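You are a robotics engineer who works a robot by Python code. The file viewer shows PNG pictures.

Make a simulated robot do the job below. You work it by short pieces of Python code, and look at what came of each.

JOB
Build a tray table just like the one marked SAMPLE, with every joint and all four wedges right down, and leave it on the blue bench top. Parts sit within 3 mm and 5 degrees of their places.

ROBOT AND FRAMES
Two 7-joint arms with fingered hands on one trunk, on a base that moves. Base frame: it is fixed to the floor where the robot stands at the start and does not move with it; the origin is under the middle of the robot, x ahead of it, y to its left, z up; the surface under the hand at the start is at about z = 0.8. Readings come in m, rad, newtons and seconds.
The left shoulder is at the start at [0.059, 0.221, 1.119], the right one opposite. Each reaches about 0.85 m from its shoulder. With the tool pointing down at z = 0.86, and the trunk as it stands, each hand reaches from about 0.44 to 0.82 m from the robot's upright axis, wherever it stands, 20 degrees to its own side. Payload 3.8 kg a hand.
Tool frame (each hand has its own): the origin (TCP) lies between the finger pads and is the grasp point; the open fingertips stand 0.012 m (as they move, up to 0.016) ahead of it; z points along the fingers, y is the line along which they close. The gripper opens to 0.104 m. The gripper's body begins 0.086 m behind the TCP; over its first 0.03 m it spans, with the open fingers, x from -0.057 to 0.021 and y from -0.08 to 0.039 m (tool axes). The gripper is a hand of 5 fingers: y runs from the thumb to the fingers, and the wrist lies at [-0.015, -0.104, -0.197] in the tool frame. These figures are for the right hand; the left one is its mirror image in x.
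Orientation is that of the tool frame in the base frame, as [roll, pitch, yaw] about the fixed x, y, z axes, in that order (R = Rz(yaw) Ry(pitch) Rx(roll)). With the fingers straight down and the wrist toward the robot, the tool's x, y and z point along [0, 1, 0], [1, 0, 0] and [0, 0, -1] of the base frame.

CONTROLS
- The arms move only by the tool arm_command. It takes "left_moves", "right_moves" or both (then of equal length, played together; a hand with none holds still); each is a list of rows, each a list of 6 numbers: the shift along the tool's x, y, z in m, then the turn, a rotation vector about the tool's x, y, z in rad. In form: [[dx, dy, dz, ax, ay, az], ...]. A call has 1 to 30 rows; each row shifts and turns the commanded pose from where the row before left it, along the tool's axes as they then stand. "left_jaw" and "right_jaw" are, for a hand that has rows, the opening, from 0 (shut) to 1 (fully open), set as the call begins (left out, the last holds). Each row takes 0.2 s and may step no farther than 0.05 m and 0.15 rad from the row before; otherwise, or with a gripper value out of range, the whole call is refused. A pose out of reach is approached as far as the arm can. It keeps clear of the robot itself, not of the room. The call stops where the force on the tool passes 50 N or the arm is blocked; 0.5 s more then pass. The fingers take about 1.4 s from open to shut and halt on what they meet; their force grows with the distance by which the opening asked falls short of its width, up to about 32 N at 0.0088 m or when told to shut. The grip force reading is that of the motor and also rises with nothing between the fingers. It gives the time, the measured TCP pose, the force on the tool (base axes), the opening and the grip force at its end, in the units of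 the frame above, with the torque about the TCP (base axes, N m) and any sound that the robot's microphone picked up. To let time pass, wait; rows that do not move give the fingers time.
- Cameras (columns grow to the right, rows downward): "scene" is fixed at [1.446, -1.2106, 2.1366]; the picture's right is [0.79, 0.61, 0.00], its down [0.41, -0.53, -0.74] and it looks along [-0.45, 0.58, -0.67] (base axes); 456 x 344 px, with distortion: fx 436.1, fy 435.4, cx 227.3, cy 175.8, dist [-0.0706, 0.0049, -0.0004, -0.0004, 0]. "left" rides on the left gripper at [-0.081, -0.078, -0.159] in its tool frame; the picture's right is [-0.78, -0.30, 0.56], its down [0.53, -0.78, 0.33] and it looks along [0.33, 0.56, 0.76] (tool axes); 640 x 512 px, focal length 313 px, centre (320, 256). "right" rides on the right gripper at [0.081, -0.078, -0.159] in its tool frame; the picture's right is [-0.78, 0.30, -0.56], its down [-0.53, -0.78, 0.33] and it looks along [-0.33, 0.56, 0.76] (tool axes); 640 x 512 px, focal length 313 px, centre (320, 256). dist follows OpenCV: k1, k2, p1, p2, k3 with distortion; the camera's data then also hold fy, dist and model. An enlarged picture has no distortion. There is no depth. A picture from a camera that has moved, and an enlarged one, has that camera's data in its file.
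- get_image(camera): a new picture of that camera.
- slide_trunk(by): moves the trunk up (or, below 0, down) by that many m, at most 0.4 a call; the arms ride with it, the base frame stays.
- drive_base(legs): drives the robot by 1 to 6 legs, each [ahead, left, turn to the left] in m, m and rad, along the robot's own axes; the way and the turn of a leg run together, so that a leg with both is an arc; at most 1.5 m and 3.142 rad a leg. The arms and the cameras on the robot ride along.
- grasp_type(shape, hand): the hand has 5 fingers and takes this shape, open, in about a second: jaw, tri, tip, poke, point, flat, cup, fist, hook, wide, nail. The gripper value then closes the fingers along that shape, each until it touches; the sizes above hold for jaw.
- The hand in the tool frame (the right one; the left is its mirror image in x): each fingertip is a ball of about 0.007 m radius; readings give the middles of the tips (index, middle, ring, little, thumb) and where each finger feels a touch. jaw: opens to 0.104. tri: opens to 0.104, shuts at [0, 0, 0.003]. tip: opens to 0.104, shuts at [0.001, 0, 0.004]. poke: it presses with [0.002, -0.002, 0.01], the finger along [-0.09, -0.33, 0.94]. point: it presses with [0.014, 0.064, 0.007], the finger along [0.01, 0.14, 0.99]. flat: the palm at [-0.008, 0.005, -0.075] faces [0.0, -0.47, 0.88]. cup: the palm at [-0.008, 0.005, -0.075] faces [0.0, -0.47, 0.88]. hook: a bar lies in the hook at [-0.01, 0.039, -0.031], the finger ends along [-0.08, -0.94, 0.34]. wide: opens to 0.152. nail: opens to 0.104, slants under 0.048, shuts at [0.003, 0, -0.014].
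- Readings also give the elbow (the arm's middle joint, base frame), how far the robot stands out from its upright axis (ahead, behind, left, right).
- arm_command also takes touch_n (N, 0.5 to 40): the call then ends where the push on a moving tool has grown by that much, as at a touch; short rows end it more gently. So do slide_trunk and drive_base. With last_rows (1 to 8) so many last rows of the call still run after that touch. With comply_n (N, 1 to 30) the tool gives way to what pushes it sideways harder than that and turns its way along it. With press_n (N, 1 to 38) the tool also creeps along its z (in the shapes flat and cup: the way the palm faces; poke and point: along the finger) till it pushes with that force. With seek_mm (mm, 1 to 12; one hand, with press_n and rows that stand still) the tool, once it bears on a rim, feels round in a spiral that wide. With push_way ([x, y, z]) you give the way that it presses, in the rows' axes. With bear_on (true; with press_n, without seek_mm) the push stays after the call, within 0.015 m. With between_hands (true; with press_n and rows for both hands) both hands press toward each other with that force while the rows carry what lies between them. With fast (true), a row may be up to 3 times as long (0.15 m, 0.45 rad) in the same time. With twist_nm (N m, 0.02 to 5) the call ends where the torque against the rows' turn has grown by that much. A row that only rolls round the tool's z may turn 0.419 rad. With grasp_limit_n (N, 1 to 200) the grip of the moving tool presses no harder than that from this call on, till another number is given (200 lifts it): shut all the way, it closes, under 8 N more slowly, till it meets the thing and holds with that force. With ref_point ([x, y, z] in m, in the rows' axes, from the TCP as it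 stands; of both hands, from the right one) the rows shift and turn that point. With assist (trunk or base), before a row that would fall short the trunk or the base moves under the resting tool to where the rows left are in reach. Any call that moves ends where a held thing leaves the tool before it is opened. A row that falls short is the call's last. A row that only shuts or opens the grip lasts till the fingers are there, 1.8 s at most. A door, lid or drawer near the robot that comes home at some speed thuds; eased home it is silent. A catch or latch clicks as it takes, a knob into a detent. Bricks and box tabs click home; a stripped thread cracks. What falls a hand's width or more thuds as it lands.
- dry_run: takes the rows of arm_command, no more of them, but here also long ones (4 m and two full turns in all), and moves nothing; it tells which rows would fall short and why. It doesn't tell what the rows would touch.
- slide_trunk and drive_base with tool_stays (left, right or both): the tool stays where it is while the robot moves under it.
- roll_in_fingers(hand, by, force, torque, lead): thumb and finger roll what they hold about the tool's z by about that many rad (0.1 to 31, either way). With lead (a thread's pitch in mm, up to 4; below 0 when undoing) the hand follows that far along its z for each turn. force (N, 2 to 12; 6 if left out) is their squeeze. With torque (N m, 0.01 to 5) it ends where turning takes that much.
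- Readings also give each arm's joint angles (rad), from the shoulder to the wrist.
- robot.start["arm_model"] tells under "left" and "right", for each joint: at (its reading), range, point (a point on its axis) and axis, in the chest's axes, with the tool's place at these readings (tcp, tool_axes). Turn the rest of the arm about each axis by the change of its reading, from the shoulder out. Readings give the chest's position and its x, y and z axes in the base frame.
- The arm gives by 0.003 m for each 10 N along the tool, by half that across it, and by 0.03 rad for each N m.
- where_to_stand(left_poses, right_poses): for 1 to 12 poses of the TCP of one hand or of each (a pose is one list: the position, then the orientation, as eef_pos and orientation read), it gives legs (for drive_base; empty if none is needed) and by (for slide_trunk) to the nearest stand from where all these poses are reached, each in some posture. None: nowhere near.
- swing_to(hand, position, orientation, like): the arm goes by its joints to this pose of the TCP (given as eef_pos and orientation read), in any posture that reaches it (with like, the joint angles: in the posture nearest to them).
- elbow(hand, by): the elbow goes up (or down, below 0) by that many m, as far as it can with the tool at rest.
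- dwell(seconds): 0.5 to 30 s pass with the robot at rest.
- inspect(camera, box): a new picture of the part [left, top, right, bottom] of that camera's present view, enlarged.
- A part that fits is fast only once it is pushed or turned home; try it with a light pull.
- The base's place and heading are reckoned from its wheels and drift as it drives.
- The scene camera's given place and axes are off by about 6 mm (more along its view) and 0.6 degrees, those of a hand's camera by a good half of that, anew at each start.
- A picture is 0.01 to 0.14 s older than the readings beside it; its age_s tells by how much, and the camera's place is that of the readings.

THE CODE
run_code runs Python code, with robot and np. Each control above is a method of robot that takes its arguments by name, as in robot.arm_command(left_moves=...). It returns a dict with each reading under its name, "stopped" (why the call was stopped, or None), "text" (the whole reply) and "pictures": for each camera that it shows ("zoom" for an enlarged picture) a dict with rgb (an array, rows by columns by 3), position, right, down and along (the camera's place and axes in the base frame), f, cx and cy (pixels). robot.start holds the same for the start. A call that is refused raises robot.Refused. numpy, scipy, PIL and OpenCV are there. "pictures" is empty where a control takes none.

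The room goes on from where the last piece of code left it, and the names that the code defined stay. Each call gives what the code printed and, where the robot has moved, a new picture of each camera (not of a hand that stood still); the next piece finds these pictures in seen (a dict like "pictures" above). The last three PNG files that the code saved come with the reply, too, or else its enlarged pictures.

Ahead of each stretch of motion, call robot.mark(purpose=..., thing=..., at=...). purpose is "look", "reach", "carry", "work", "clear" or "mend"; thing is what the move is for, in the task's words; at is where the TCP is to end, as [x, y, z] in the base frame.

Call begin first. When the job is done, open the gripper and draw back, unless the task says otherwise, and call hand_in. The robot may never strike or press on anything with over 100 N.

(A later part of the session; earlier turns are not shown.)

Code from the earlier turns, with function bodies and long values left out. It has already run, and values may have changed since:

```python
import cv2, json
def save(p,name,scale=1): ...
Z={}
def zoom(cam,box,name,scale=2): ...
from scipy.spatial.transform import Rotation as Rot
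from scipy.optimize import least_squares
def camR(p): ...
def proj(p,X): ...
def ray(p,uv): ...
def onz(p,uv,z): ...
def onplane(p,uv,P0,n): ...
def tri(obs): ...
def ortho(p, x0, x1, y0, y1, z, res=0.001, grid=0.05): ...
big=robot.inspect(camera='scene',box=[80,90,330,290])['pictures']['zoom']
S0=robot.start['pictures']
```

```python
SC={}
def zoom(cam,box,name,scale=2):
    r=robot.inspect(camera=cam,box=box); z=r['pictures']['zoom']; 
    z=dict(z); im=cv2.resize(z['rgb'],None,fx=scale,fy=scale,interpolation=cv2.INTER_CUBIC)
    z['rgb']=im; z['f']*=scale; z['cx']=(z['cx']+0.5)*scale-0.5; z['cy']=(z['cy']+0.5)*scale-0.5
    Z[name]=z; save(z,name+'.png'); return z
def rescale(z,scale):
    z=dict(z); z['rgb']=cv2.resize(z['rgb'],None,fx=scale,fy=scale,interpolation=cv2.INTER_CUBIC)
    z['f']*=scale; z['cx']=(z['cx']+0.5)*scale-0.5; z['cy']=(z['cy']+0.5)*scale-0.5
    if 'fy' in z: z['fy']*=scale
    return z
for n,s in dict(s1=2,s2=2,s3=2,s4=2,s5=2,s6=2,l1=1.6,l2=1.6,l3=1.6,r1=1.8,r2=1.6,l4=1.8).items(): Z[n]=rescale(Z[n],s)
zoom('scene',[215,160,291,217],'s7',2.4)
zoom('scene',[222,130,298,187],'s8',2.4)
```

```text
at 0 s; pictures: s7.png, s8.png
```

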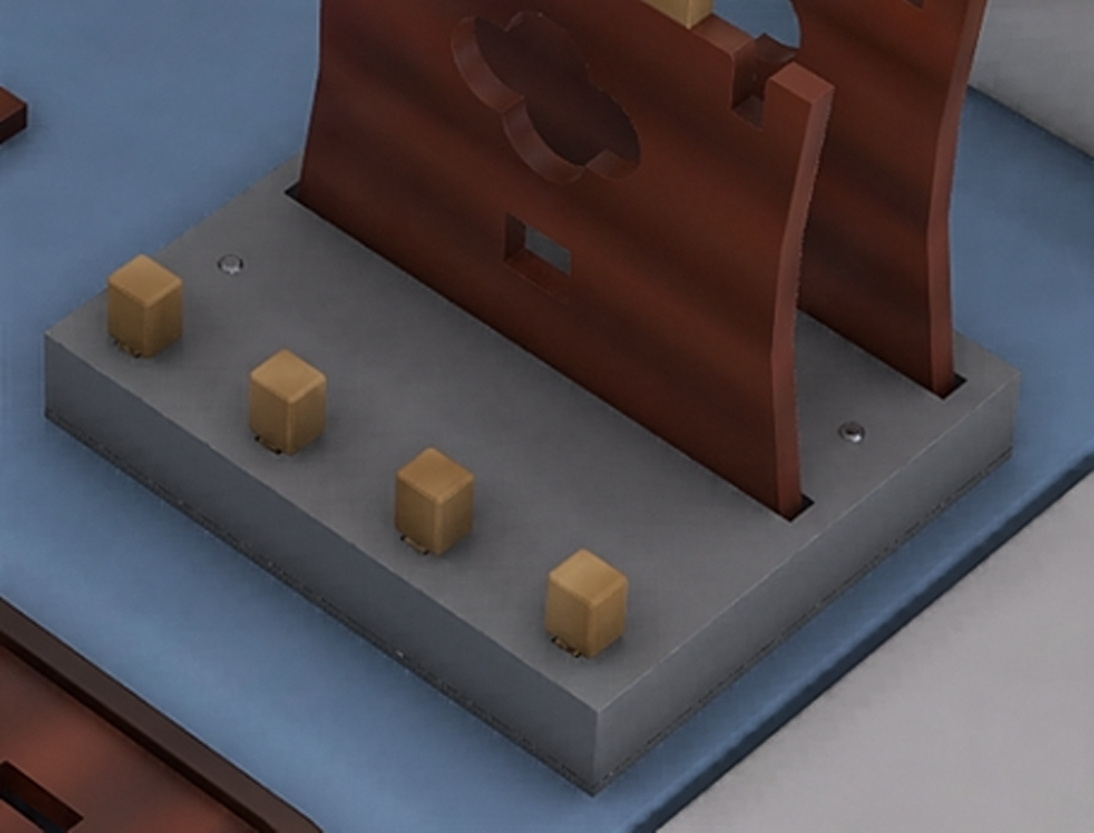

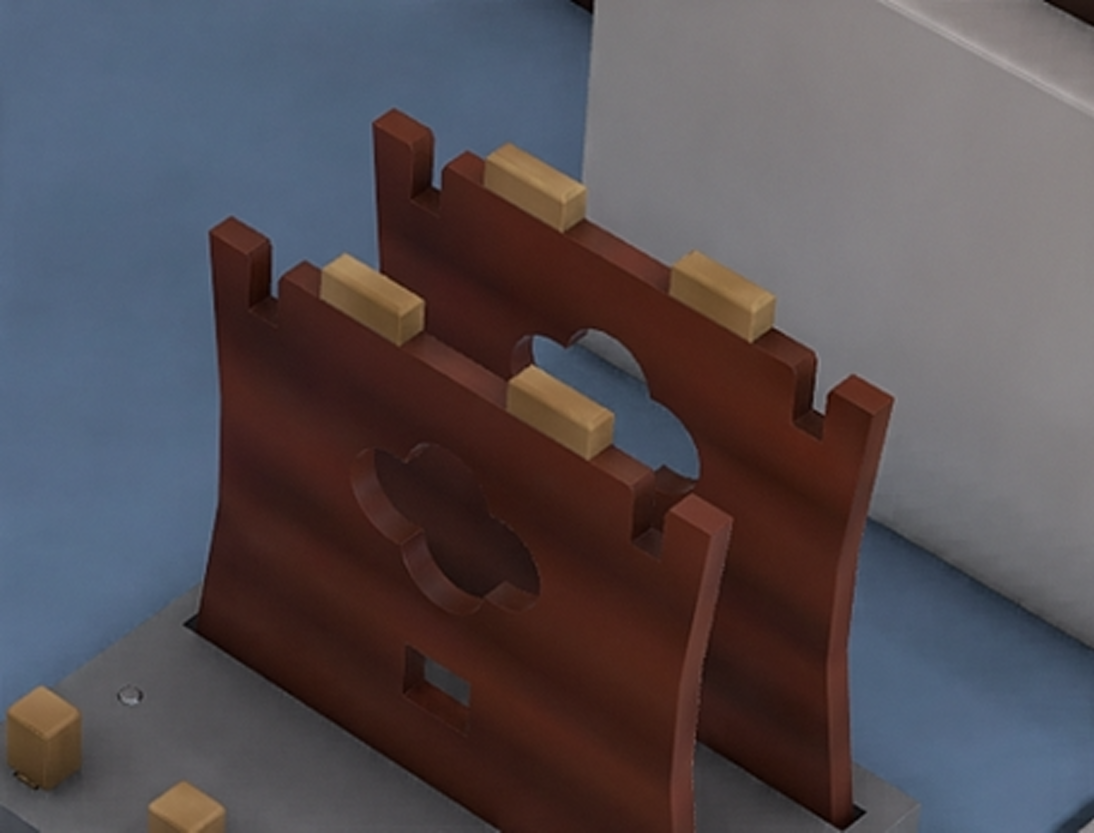

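```python
for n in Z: Z[n]['cam']={'s':'scene','l':'left','r':'right'}[n[0]]
OBS={
'rk_nr':[('s7',(46,335)),('r1',(459,882))],
'rk_nr_b':[('s7',(46,416)),('r1',(451,908))],
'rk_fr':[('s7',(598,710)),('r1',(765,575))],
'rk_fl':[('s7',(1020,372)),('l4',(351,485))],
'sc1':[('s7',(231,264)),('r1',(361,753)),('l4',(942,634))],
'sc2':[('s7',(852,431)),('l4',(482,435))],
'slA_nr':[('s7',(284,193)),('r1',(255,713)),('l4',(843,713))],
'slA_nl':[('r1',(226,693)),('l4',(808,729))],
'slA_fr':[('s7',(790,521)),('r1',(599,452))],
'slB_nr':[('r1',(70,585)),('l4',(627,815))],
'slB_nl':[('r1',(38,564)),('l4',(596,828))],
'A_nr':[('s8',(209,231)),('r1',(254,436)),('l4',(827,368))],
'A_nl':[('s8',(232,216)),('r1',(220,410)),('l4',(784,393))],
'A_fr':[('s8',(712,535)),('r1',(680,194)),('l4',(481,23))],
'A_fl':[('s8',(733,518)),('r1',(659,173)),('l4',(452,45))],
'B_nr':[('s8',(373,123)),('l4',(522,544))],
'B_nl':[('s8',(394,108)),('l4',(487,566))],
'B_fr':[('s8',(873,416)),('r1',(514,37)),('l4',(279,180))],
'B_fl':[('s8',(894,400)),('r1',(491,14)),('l4',(255,198))],
'ap1_ft':[('s6',(149,561)),('r2',(771,552))],
'ap1_fl':[('s6',(802,147)),('r2',(10,114))],
'ap2_nl':[('s6',(164,235)),('r2',(284,794))],
'st_1a':[('s6',(205,613)),('r2',(789,488))],
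'st_1b':[('s6',(241,590)),('r2',(757,469))],
'st_2a':[('s5',(531,501)),('r2',(992,611))],
'st_2b':[('s5',(568,477)),('r2',(962,594))],
'tm1':[('s6',(618,604)),('r2',(748,146))],
'tm2':[('s6',(642,588)),('r2',(748,146))][:1],
}
OBS.pop('tm2'); OBS['tm1']=[('s6',(618,604)),('r2',(765,158))]
OBS['tm2']=[('s6',(642,588)),('r2',(748,146))]
OBS['tm3']=[('s6',(702,632)),('r2',(783,96))]
OBS['tm4']=[('s6',(678,649)),('r2',(799,107))]
CAL={c:np.zeros(6) for c in ['scene','left','right']}
def fix(p,cal=None,cam=None):
    cal=(cal or CAL)[cam or p['cam']]
    q=dict(p); R=camR(p); q['position']=p['position']+R@cal[:3]
    R2=R@Rot.from_rotvec(cal[3:]).as_matrix(); q['right'],q['down'],q['along']=R2.T
    return q
for k,o in OBS.items():
    X,e=tri([(Z[n],uv) for n,uv in o]); print(k,X,np.round(np.array(e)*1000,1))
def BA(extra=None,verbose=True):
    names=list(OBS); X0=[tri([(fix(Z[n]),uv) for n,uv in OBS[k]])[0] for k in names]
    cams=['scene','left','right']; sig={'scene':[.004,.004,.008,.008,.008,.008],'left':[.0025]*3+[.004]*3,'right':[.0025]*3+[.004]*3}
    def res(v):
        cal={c:v[6*i:6*i+6] for i,c in enumerate(cams)}; P=v[18:].reshape(-1,3); r=[]
        F={}
        for k,X in zip(names,P):
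            for n,uv in OBS[k]:
                if n not in F: F[n]=fix(Z[n],cal)
                q=F[n]; d=(X-q['position'])@q['along']
                r+=list((proj(q,X)-uv)*d/q['f']/0.0005)
        for c in cams: r+=list(cal[c]/sig[c])
        if extra: r+=list(extra(dict(zip(names,P)),cal))
        return np.array(r)
    s=least_squares(res,np.concatenate([CAL[c] for c in cams]+X0),loss='soft_l1',x_scale=0.001)
    for i,c in enumerate(cams): CAL[c]=s.x[6*i:6*i+6].copy()
    PT=dict(zip(names,s.x[18:].reshape(-1,3)))
    if verbose:
        print(CAL)
        for k in names: print(k,PT[k],np.round(np.array(tri([(fix(Z[n]),uv) for n,uv in OBS[k]])[1])*1000,1))
    return PT
PT=BA()
```

```text
rk_nr [ 0.5836 -0.1652  0.8613] [0.2 0.2]
rk_nr_b [ 0.5836 -0.1659  0.8283] [0.2 0.2]
rk_fr [ 0.7974 -0.1879  0.8556] [2.6 2.6]
rk_fl [ 0.8165 -0.0017  0.8562] [5. 5.]
sc1 [ 0.6094 -0.1079  0.8605] [1.8 3.5 2.9]
sc2 [ 0.7919 -0.0525  0.8574] [3.5 3.5]
slA_nr [ 0.6031 -0.0739  0.8612] [2.1 3.9 2.7]
slA_nl [ 0.608  -0.064   0.8519] [1.1 1.1]
slA_fr [ 0.7991 -0.0953  0.8571] [3.7 3.7]
slB_nr [ 0.6144 -0.0072  0.8517] [0.8 0.8]
slB_nl [0.6151 0.0031 0.853 ] [1.1 1.1]
A_nr [ 0.6086 -0.0725  1.0132] [3.9 5.5 3.1]
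A_nl [ 0.6096 -0.0637  1.0135] [4.2 5.5 2.7]
A_fr [ 0.7913 -0.0923  1.008 ] [6.  4.3 4. ]
A_fl [ 0.7922 -0.0834  1.0084] [6.  4.3 4.1]
B_nr [ 0.6146 -0.0029  1.0169] [2.1 2.1]
B_nl [0.6153 0.0058 1.0172] [2.6 2.6]
B_fr [ 0.7994 -0.025   1.0084] [7.3 4.3 4.6]
B_fl [ 0.8005 -0.0162  1.0088] [7.5 4.1 4.8]
ap1_ft [ 0.4644 -0.3796  0.8459] [3.5 3.5]
ap1_fl [ 0.5008 -0.0736  0.8438] [1.3 1.3]
ap2_nl [ 0.358  -0.26    0.8527] [4.3 4.3]
st_1a [ 0.4894 -0.3797  0.8364] [3.1 3.1]
st_1b [ 0.4911 -0.3634  0.8357] [3.3 3.3]
st_2a [ 0.4762 -0.4979  0.8327] [3.8 3.8]
st_2b [ 0.4775 -0.4814  0.8309] [4.5 4.5]
tm1 [ 0.6067 -0.3009  0.8519] [1. 1.]
tm2 [ 0.6081 -0.291   0.8522] [0.3 0.3]
tm3 [ 0.6374 -0.2945  0.8523] [0.2 0.2]
tm4 [ 0.6363 -0.3044  0.8518] [1.1 1.1]
{'scene': array([ 0.    ,  0.0016,  0.0045, -0.0118,  0.003 ,  0.0046]), 'left': array([-0.0023,  0.0021, -0.0028,  0.0007, -0.0016, -0.0009]), 'right': array([ 0.0011, -0.0001,  0.0062, -0.0014,  0.0021, -0.0008])}
rk_nr [ 0.5933 -0.1681  0.8373] [0.5 0.5]
rk_nr_b [ 0.5931 -0.1689  0.8038] [0.4 0.4]
rk_fr [ 0.8103 -0.1937  0.8379] [0.2 0.2]
rk_fl [ 0.8315 -0.0054  0.837 ] [0.2 0.2]
sc1 [ 0.6193 -0.112   0.8392] [0.1 0.1 0.1]
sc2 [ 0.8065 -0.0578  0.8387] [0. 0.]
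slA_nr [ 0.6129 -0.0767  0.8387] [0.1 0.1 0.1]
slA_nl [ 0.6138 -0.0658  0.8398] [0.1 0.1]
slA_fr [ 0.8122 -0.0993  0.8381] [0.1 0.1]
slB_nr [ 0.6212 -0.0071  0.8372] [0.1 0.1]
slB_nl [0.6222 0.0036 0.8382] [0.2 0.2]
A_nr [ 0.6198 -0.0765  0.9964] [0.  0.1 0.1]
A_nl [ 0.6209 -0.0673  0.9965] [0.3 0.2 0.2]
A_fr [ 0.8059 -0.0975  0.9953] [0.3 0.1 0.3]
A_fl [ 0.8068 -0.0882  0.9955] [0.1 0.2 0.2]
B_nr [ 0.6281 -0.0071  0.9965] [0. 0.]
B_nl [0.6288 0.0022 0.9965] [0.1 0.1]
B_fr [ 0.8141 -0.028   0.995 ] [0.1 0.1 0.2]
B_fl [ 0.8152 -0.0189  0.9953] [0.1 0.1 0.1]
ap1_ft [ 0.4716 -0.3872  0.8268] [0.1 0.1]
ap1_fl [ 0.5073 -0.0711  0.8133] [0.3 0.3]
ap2_nl [ 0.3612 -0.2639  0.8273] [0.1 0.1]
st_1a [ 0.497  -0.3875  0.8174] [0.2 0.2]
st_1b [ 0.4988 -0.371   0.8161] [0.1 0.1]
st_2a [ 0.4838 -0.5068  0.8172] [0.3 0.3]
st_2b [ 0.4852 -0.4902  0.8149] [0.5 0.5]
tm1 [ 0.6169 -0.308   0.8324] [0.1 0.1]
tm2 [ 0.6183 -0.2978  0.8326] [0.5 0.5]
tm3 [ 0.6482 -0.3016  0.8334] [0.3 0.3]
tm4 [ 0.647  -0.3116  0.833 ] [0.5 0.5]
at 0 s; pictures: none, as the robot has not moved
```

```python
TH=np.radians(-6.5); eu=np.array([np.cos(TH),np.sin(TH),0]); ev=np.array([-np.sin(TH),np.cos(TH),0]); ez=np.array([0,0,1.])
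RB=np.stack([eu,ev,ez],1)
def B2W(p): return RB@np.array(p,float)
def W2B(p): return RB.T@np.array(p,float)
for k in PT: print(k,W2B(PT[k]))
def rect(p,O,a,b,ar,br,res=0.00025,grid=0.01,name=None,fixed=False,lab=2):
    # plane O + s*a + t*b ; s to the right, t up
    q=p if fixed else fix(p)
    s=np.arange(ar[0],ar[1],res); t=np.arange(br[1],br[0],-res)
    S,T=np.meshgrid(s,t); P=np.array(O)+S[...,None]*np.array(a)+T[...,None]*np.array(b)
    uv=proj(q,P).astype(np.float32); im=cv2.remap(q['rgb'],uv[...,0],uv[...,1],cv2.INTER_CUBIC)
    im[((P-q['position'])@q['along'])<0.01]=0
    im=(255*(im/255.)**0.7).astype(np.uint8)
    if grid:
        ov=im.copy(); tx=[]
        for i in range(int(np.ceil(ar[0]/grid)),int(np.floor(ar[1]/grid))+1):
            c=int(round((i*grid-ar[0])/res)); cv2.line(ov,(c,0),(c,im.shape[0]),(255,255,0),1)
            if i%lab==0: tx.append(('%d'%round(i*grid*1000),(c+2,12)))
        for i in range(int(np.ceil(br[0]/grid)),int(np.floor(br[1]/grid))+1):
            r=int(round((br[1]-i*grid)/res)); cv2.line(ov,(0,r),(im.shape[1],r),(255,255,0),1)
            if i%lab==0: tx.append(('%d'%round(i*grid*1000),(2,r-2)))
        im=cv2.addWeighted(im,0.8,ov,0.2,0)
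        for s_,o in tx: cv2.putText(im,s_,o,0,0.42,(255,255,255),1,cv2.LINE_AA)
    if name: save(im,name+'.png')
    return im
def snap(cam,box,name,scale=2,keep=False):
    r=robot.inspect(camera=cam,box=[int(b) for b in box]); z=rescale(r['pictures']['zoom'],scale); z['cam']=cam; Z[name]=z
    if keep: save(z,name+'.png')
    return z
cA=(PT['A_nr']+PT['A_fr'])/2; cA[2]=0
snap('scene',[222,140,298,202],'s9')
rect(Z['s9'],cA,eu,ez,(-0.12,0.12),(0.82,1.03),name='a')
rect(Z['r1'],cA,eu,ez,(-0.12,0.12),(0.82,1.03),name='b');
```

```text
rk_nr [ 0.6086 -0.0999  0.8373]
rk_nr_b [ 0.6084 -0.1007  0.8038]
rk_fr [ 0.827  -0.1008  0.8379]
rk_fl [0.8268 0.0888 0.837 ]
sc1 [ 0.628  -0.0412  0.8392]
sc2 [0.8079 0.0339 0.8387]
slA_nr [ 0.6176 -0.0068  0.8387]
slA_nl [0.6173 0.0041 0.8398]
slA_fr [ 0.8182 -0.0067  0.8381]
slB_nr [0.618  0.0633 0.8372]
slB_nl [0.6177 0.074  0.8382]
A_nr [ 0.6245 -0.0058  0.9964]
A_nl [0.6245 0.0034 0.9965]
A_fr [ 0.8117 -0.0056  0.9953]
A_fl [0.8116 0.0037 0.9955]
B_nr [0.6249 0.0641 0.9965]
B_nl [0.6245 0.0734 0.9965]
B_fr [0.812  0.0643 0.995 ]
B_fl [0.8121 0.0735 0.9953]
ap1_ft [ 0.5124 -0.3314  0.8268]
ap1_fl [ 0.5121 -0.0132  0.8133]
ap2_nl [ 0.3887 -0.2213  0.8273]
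st_1a [ 0.5377 -0.3288  0.8174]
st_1b [ 0.5376 -0.3122  0.8161]
st_2a [ 0.538  -0.4488  0.8172]
st_2b [ 0.5375 -0.4321  0.8149]
tm1 [ 0.6478 -0.2362  0.8324]
tm2 [ 0.648  -0.2259  0.8326]
tm3 [ 0.6782 -0.2263  0.8334]
tm4 [ 0.6781 -0.2364  0.833 ]
at 0 s; pictures: a.png, b.png
```

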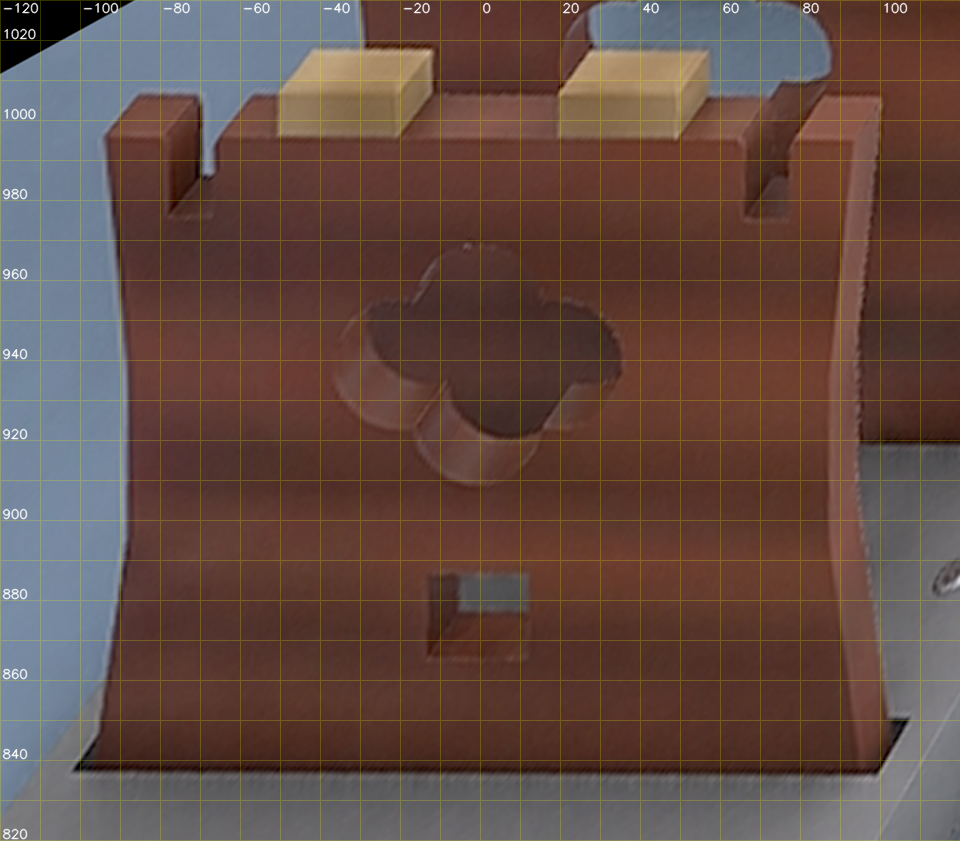

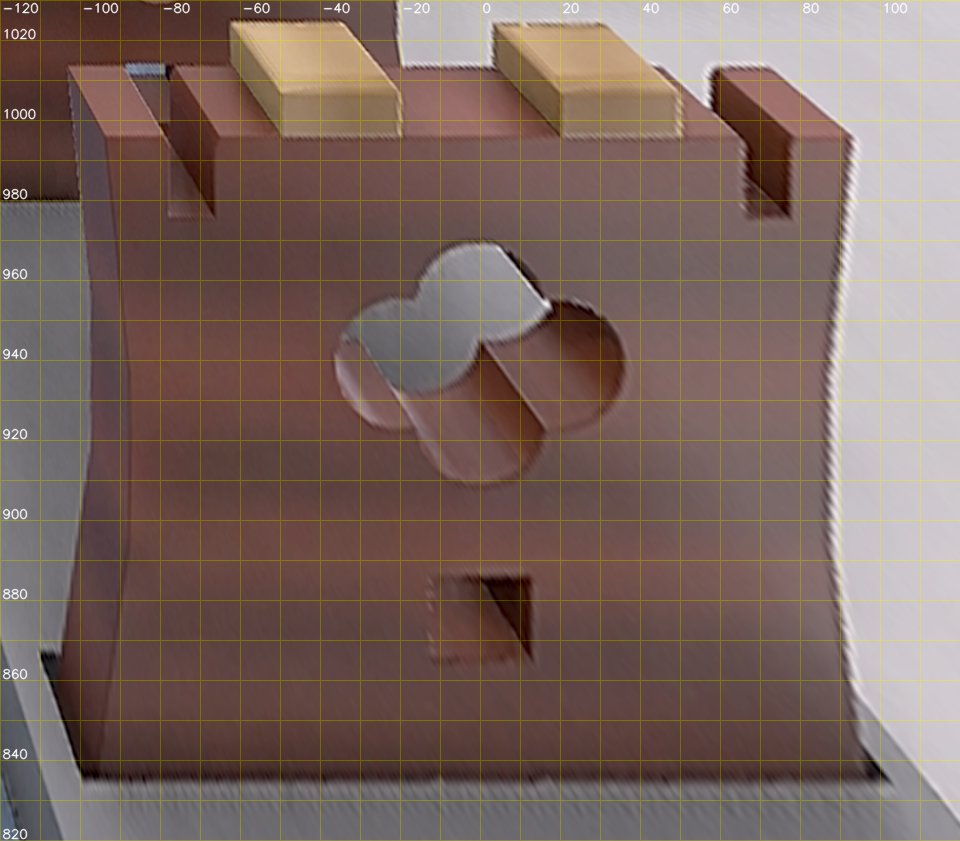

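```python
def top(p,z,ur,vr,res=0.0004,name=None,grid=0.01,lab=2):
    # bench frame, right = -v (labels are -v), up = u
    return rect(p,[0,0,z],-ev,eu,(-vr[1],-vr[0]),ur,res,grid,name,lab=lab)
snap('scene',[88,160,180,229],'s10')
top(Z['s10'],0.838,(0.29,0.45),(-0.57,-0.17),0.00033,'a')
top(Z['s10'],0.8265,(0.29,0.55),(-0.57,-0.17),0.00033,'b')
snap('scene',[130,188,242,277],'s11')
top(Z['s11'],0.8325,(0.53,0.87),(-0.6,-0.15),0.0004,'c');
```

```text
at 0 s; pictures: a.png, b.png, c.png
```

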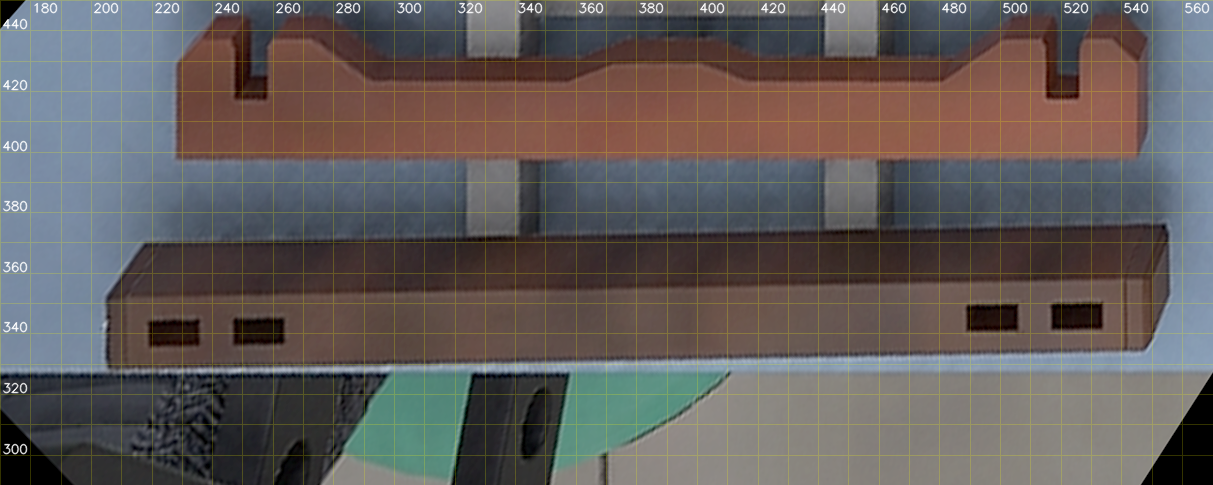

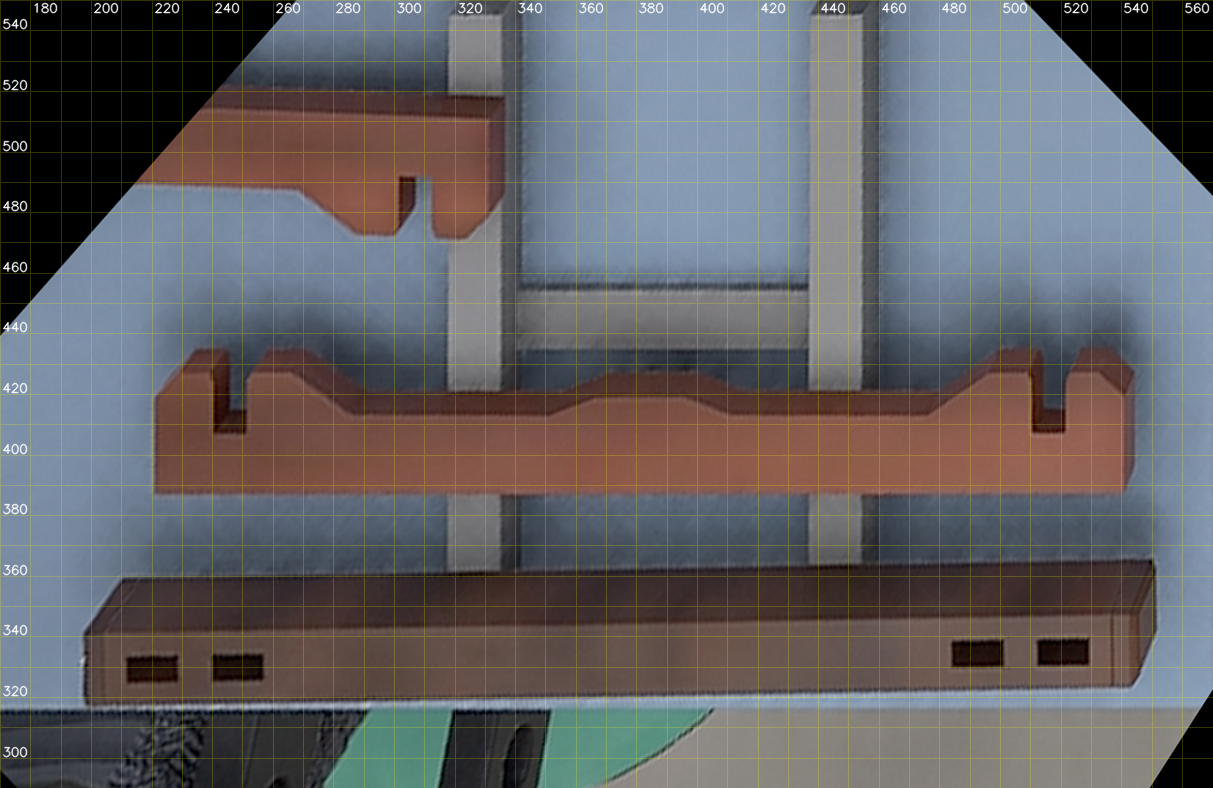

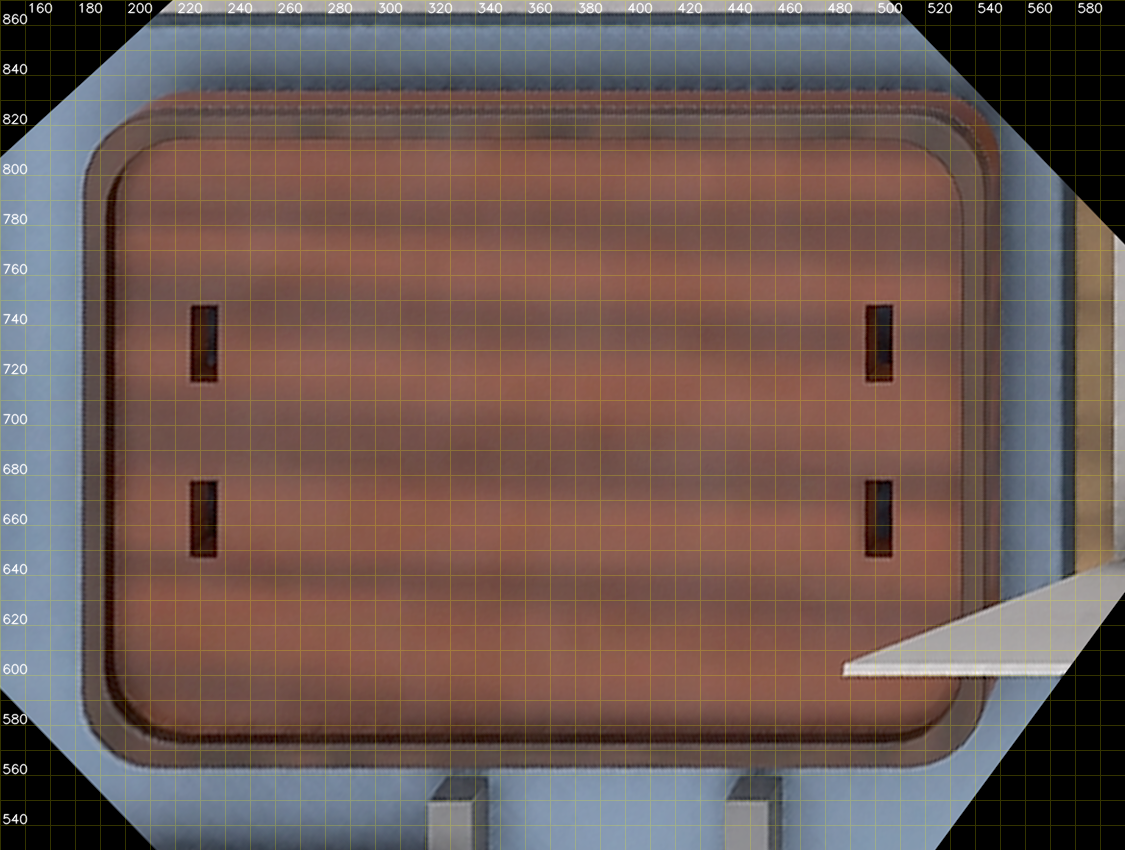

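```python
zoom('left',[230,330,410,512],'l5',1.8); Z['l5']['cam']='left'
zoom('scene',[262,96,338,153],'s12',2.4); Z['s12']['cam']='scene'
zoom('scene',[236,95,282,130],'s13',2.4); Z['s13']['cam']='scene'
```

```text
at 0 s; pictures: l5.png, s12.png, s13.png
```

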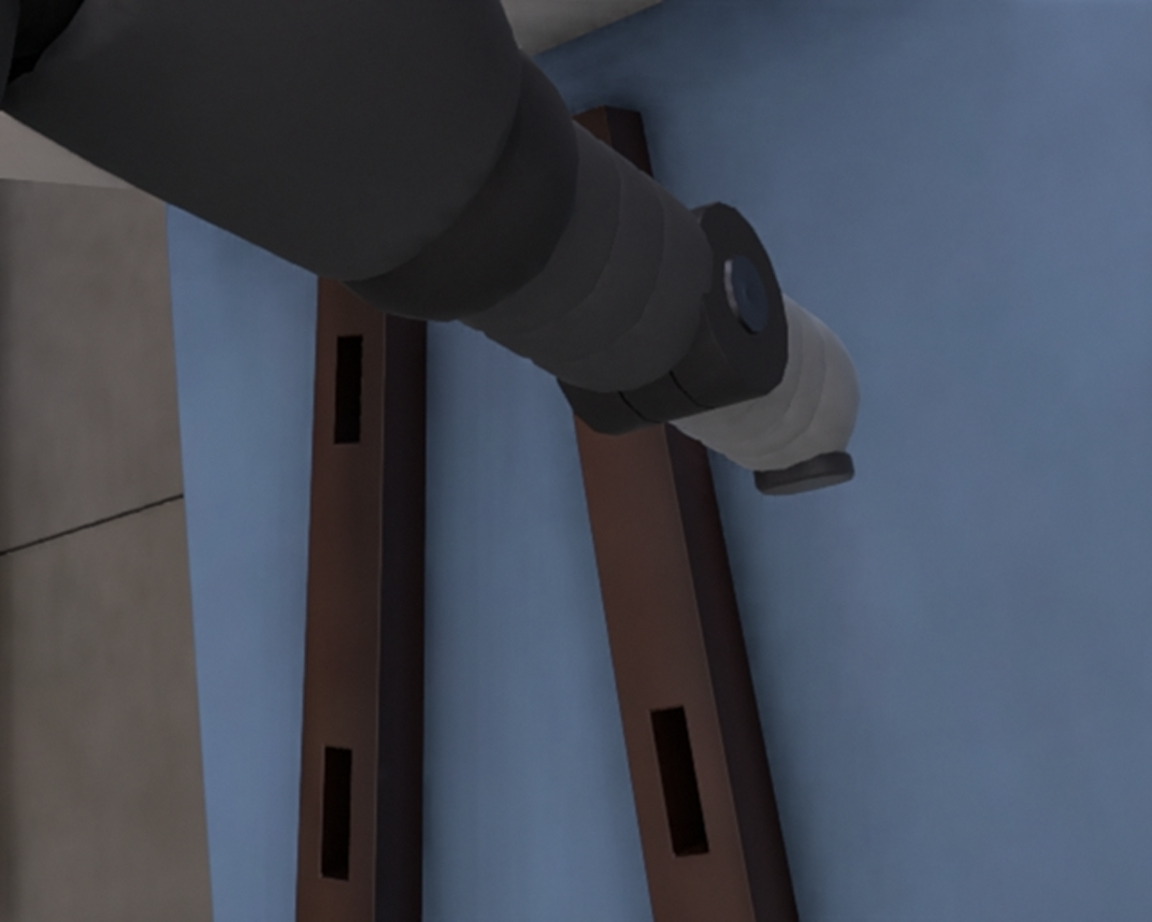

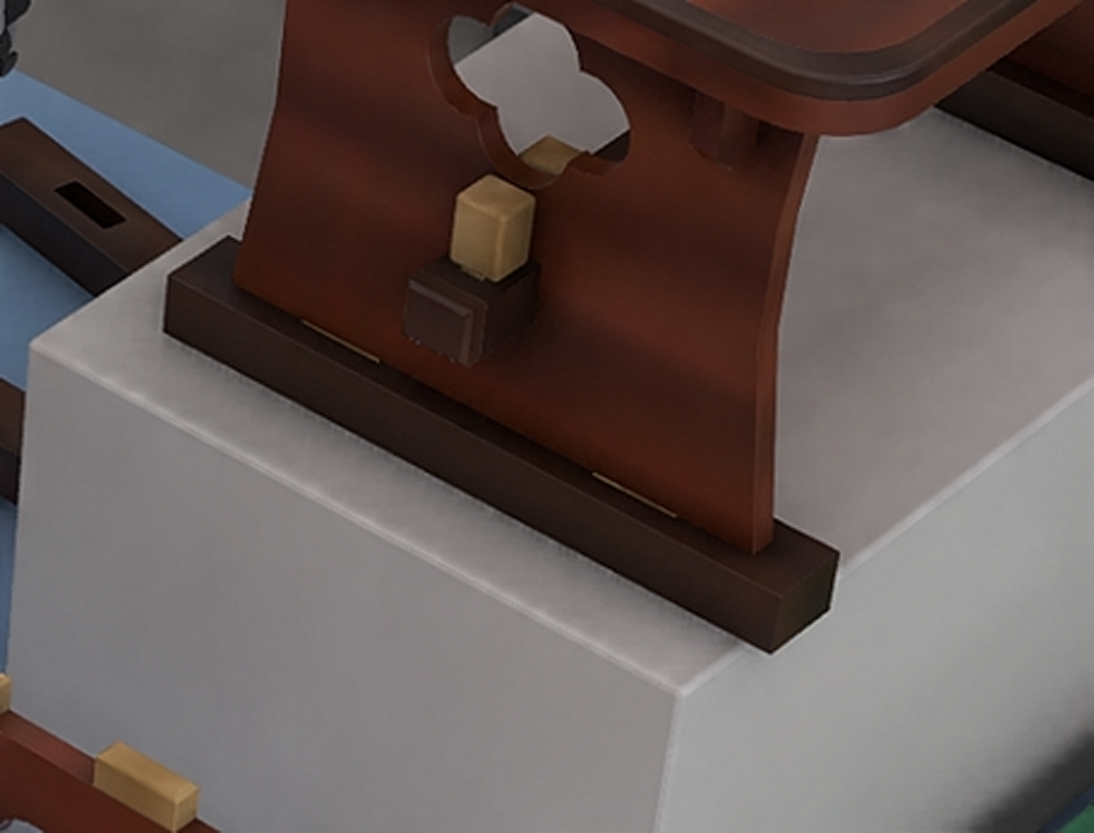

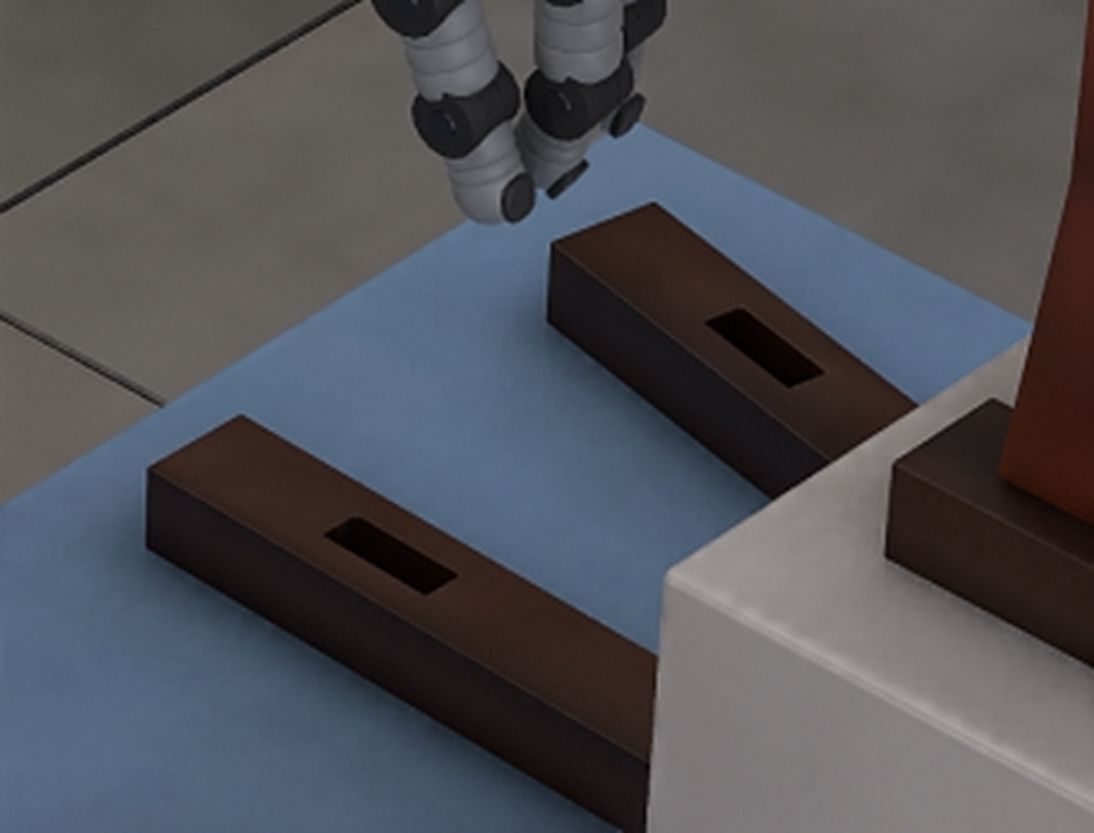

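```python
OBS.update({
'f1_nr':[('s13',(323,536)),('l5',(708,853))],
'f1_nl':[('s13',(354,516)),('l5',(675,857))],
'f1_fl':[('s13',(459,575)),('l5',(650,710))],
'f1_fr':[('s13',(427,596)),('l5',(684,706))],
'f2_nr':[('s13',(704,323)),('l5',(349,880))],
'f2_nl':[('s13',(742,308)),('l5',(321,878))],
'f2_fl':[('s13',(826,372)),('l5',(324,745))],
'f2_fr':[('s13',(789,389)),('l5',(352,749))],
'sm_foot_fr':[('s12',(779,599)),('l3',(749,358))],
'sm_box_fr':[('s12',(681,694)),('l3',(890,368))],
})
PT=BA(verbose=False); print(CAL)
for k in list(OBS)[-10:]: print(k,PT[k],W2B(PT[k]),np.round(np.array(tri([(fix(Z[n]),uv) for n,uv in OBS[k]])[1])*1000,1))
zf=np.mean([PT[k][2] for k in PT if k[:2] in('f1','f2')]); print(zf)
for uv in [(147,468),(241,414),(551,244),(655,202)]: print(W2B(onz(fix(Z['s13']),uv,zf)))
for uv in [(607,106),(337,335),(363,335),(360,443),(334,444)]: print(W2B(onz(fix(Z['l5']),uv,zf)))
P=W2B(onz(fix(Z['s13']),(147,468),zf)); print('foot bottom',onplane(fix(Z['s13']),(147,548),B2W(P),ev))
P=PT['sm_foot_fr']
a=onz(fix(Z['s12']),(167,275),P[2]); b=onz(fix(Z['s12']),(839,552),P[2]); print(W2B(a),W2B(b),np.linalg.norm(a-P))
su=(P-a)/np.linalg.norm(P-a); sv=np.cross(ez,su)
O=(a+P)/2+sv*(np.linalg.norm(b-P)/2-0.005); O[2]=P[2]
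snap('scene',[262,76,350,150],'s14')
rect(Z['s14'],O,su,ez,(-0.13,0.13),(-0.03,0.2),name='a');
```

```text
{'scene': array([ 0.    ,  0.0013,  0.0042, -0.012 ,  0.0029,  0.0039]), 'left': array([-0.0023,  0.0019, -0.0026,  0.0004, -0.0016, -0.0004]), 'right': array([ 0.001 , -0.0001,  0.0063, -0.0012,  0.0021, -0.001 ])}
f1_nr [0.4113 0.3194 0.8245] [0.3725 0.3639 0.8245] [0.1 0.1]
f1_nl [0.4127 0.3289 0.825 ] [0.3729 0.3735 0.825 ] [0. 0.]
f1_fl [0.4438 0.3242 0.8255] [0.4043 0.3723 0.8255] [0.1 0.1]
f1_fr [0.442  0.3145 0.8246] [0.4036 0.3625 0.8246] [0.3 0.3]
f2_nr [0.4318 0.4372 0.8249] [0.3796 0.4832 0.8249] [0. 0.]
f2_nl [0.4346 0.4483 0.8239] [0.381  0.4947 0.8239] [0.1 0.1]
f2_fl [0.4646 0.4368 0.8256] [0.4122 0.4866 0.8256] [0. 0.]
f2_fr [0.461  0.4274 0.8247] [0.4097 0.4768 0.8247] [0. 0.]
sm_foot_fr [0.8675 0.143  1.023 ] [0.8458 0.2403 1.023 ] [0.2 0.2]
sm_box_fr [0.8549 0.1145 0.9998] [0.8364 0.2105 0.9998] [0.2 0.2]
0.8248410256463465
[0.3279 0.3557 0.8248]
[0.3289 0.3853 0.8248]
[0.3344 0.4833 0.8248]
[0.3402 0.5124 0.8248]
[0.5567 0.3461 0.8248]
[0.52   0.4636 0.8248]
[0.5173 0.4529 0.8248]
[0.4873 0.4596 0.8248]
[0.4893 0.4702 0.8248]
foot bottom [0.3667 0.3162 0.8038]
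[0.6153 0.2421 1.023 ] [0.8454 0.2705 1.023 ] 0.23048665866589574
at 0 s; pictures: a.png
```

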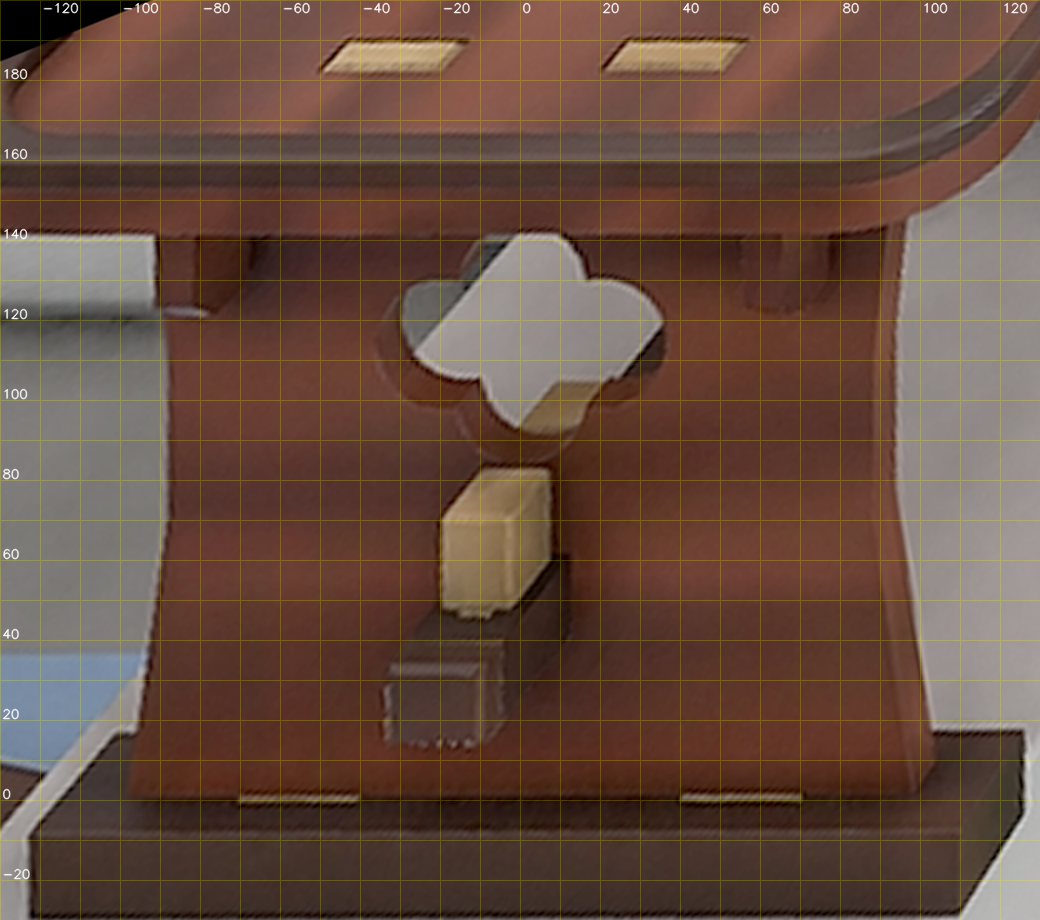

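```python
import time
print('box near right top',W2B(onz(fix(Z['s13']),(668,572),1.0)))
AM=robot.start['arm_model']
ST=dict(robot.start)
def pose(r,h): return np.array(r[h+'_eef_pos'],float),Rot.from_euler('xyz',r[h+'_orientation']).as_matrix()
def chest(r): return np.array(r['chest position']),np.array(r['chest axes']).T
def fk(h,q,C):
    m=AM[h]; R=np.eye(3); t=np.zeros(3); pts=[]; axs=[]
    for i in range(7):
        a=R@np.array(m['axis'][i]); p=R@np.array(m['point'][i])+t
        pts.append(p); axs.append(a)
        Ri=Rot.from_rotvec(a/np.linalg.norm(a)*(q[i]-m['at'][i])).as_matrix()
        R=Ri@R; t=Ri@(t-p)+p
    P=R@np.array(m['tcp'])+t; RT=R@np.array(m['tool_axes']).T
    return C[1]@P+C[0],C[1]@RT,np.array(pts)@C[1].T+C[0],np.array(axs)@C[1].T
for h in ['left','right']:
    P,R,pts,_=fk(h,ST[h+'_joint angles'],chest(ST)); print(P,ST[h+'_eef_pos'],pts[3],ST[h+'_elbow']); print(R); print(pts)
def ik(h,P,R,C,q0,it=100):
    q=np.array(q0,float); rg=np.array(AM[h]['range']); lo,hi=rg[:,0]+0.02,rg[:,1]-0.02
    for _ in range(it):
        p,r,pts,ax=fk(h,q,C); e=np.r_[P-p,0.3*Rot.from_matrix(R@r.T).as_rotvec()]
        if np.linalg.norm(e)<2e-4: break
        J=np.r_[np.cross(ax,p-pts).T,0.3*ax.T]
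        free=np.ones(7,bool)
        for _2 in range(3):
            Jf=J*free; dq=Jf.T@np.linalg.solve(Jf@Jf.T+1e-4*np.eye(6),e)
            bad=((q<=lo+1e-9)&(dq<0))|((q>=hi-1e-9)&(dq>0))
            if not bad.any(): break
            free&=~bad
        dq*=min(1,0.3/max(1e-9,np.abs(dq).max())); q=np.clip(q+dq,lo,hi)
    return q,np.linalg.norm(e)
def ikall(h,P,R,C,n=25,seed=0):
    rng=np.random.default_rng(seed); rg=np.array(AM[h]['range']); out=[]
    for i in range(n):
        q,e=ik(h,P,R,C,rng.uniform(rg[:,0],rg[:,1]),60)
        if e<1e-3: out.append((min((q-rg[:,0]).min(),(rg[:,1]-q).min()),q,fk(h,q,C)[2][3]))
    out.sort(key=lambda t:-t[0]); return out
def Rt(z,y):
    z=np.array(z,float); z/=np.linalg.norm(z); y=np.array(y,float); y-=z*(y@z); y/=np.linalg.norm(y); return np.stack([np.cross(y,z),y,z],1)
def rv(ax,deg): ax=np.array(ax,float); return Rot.from_rotvec(ax/np.linalg.norm(ax)*np.radians(deg)).as_matrix()
r=robot.inspect(camera='scene',box=[40,0,270,200]); save(r['pictures']['zoom'],'a.png',2)
```

```text
box near right top [0.5878 0.2123 1.    ]
[0.5188 0.124  1.0865] [0.5188, 0.1232, 1.0879] [0.3128 0.3528 1.0554] [0.3136, 0.3509, 1.0565]
[[-0.0007  1.0001 -0.0018]
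 [ 1.      0.0007  0.0014]
 [ 0.0014 -0.0018 -1.0001]]
[[0.0585 0.1516 1.1189]
 [0.0585 0.2206 1.1189]
 [0.1299 0.265  1.0941]
 [0.3128 0.3528 1.0554]
 [0.3647 0.2899 1.1278]
 [0.4148 0.1388 1.284 ]
 [0.4477 0.1388 1.24  ]]
[ 0.5218 -0.2838  1.1269] [0.5234, -0.2832, 1.1273] [ 0.1284 -0.4521  1.2866] [0.1271, -0.4511, 1.287]
[[-0.      1.0001 -0.0012]
 [ 1.      0.0001  0.0017]
 [ 0.0017 -0.0012 -1.0001]]
[[ 0.0585 -0.1525  1.1189]
 [ 0.0585 -0.2216  1.1189]
 [ 0.0713 -0.2935  1.1672]
 [ 0.1284 -0.4521  1.2866]
 [ 0.229  -0.4172  1.3105]
 [ 0.4177 -0.2991  1.3242]
 [ 0.4507 -0.299   1.2803]]
at 0 s; pictures: a.png
```

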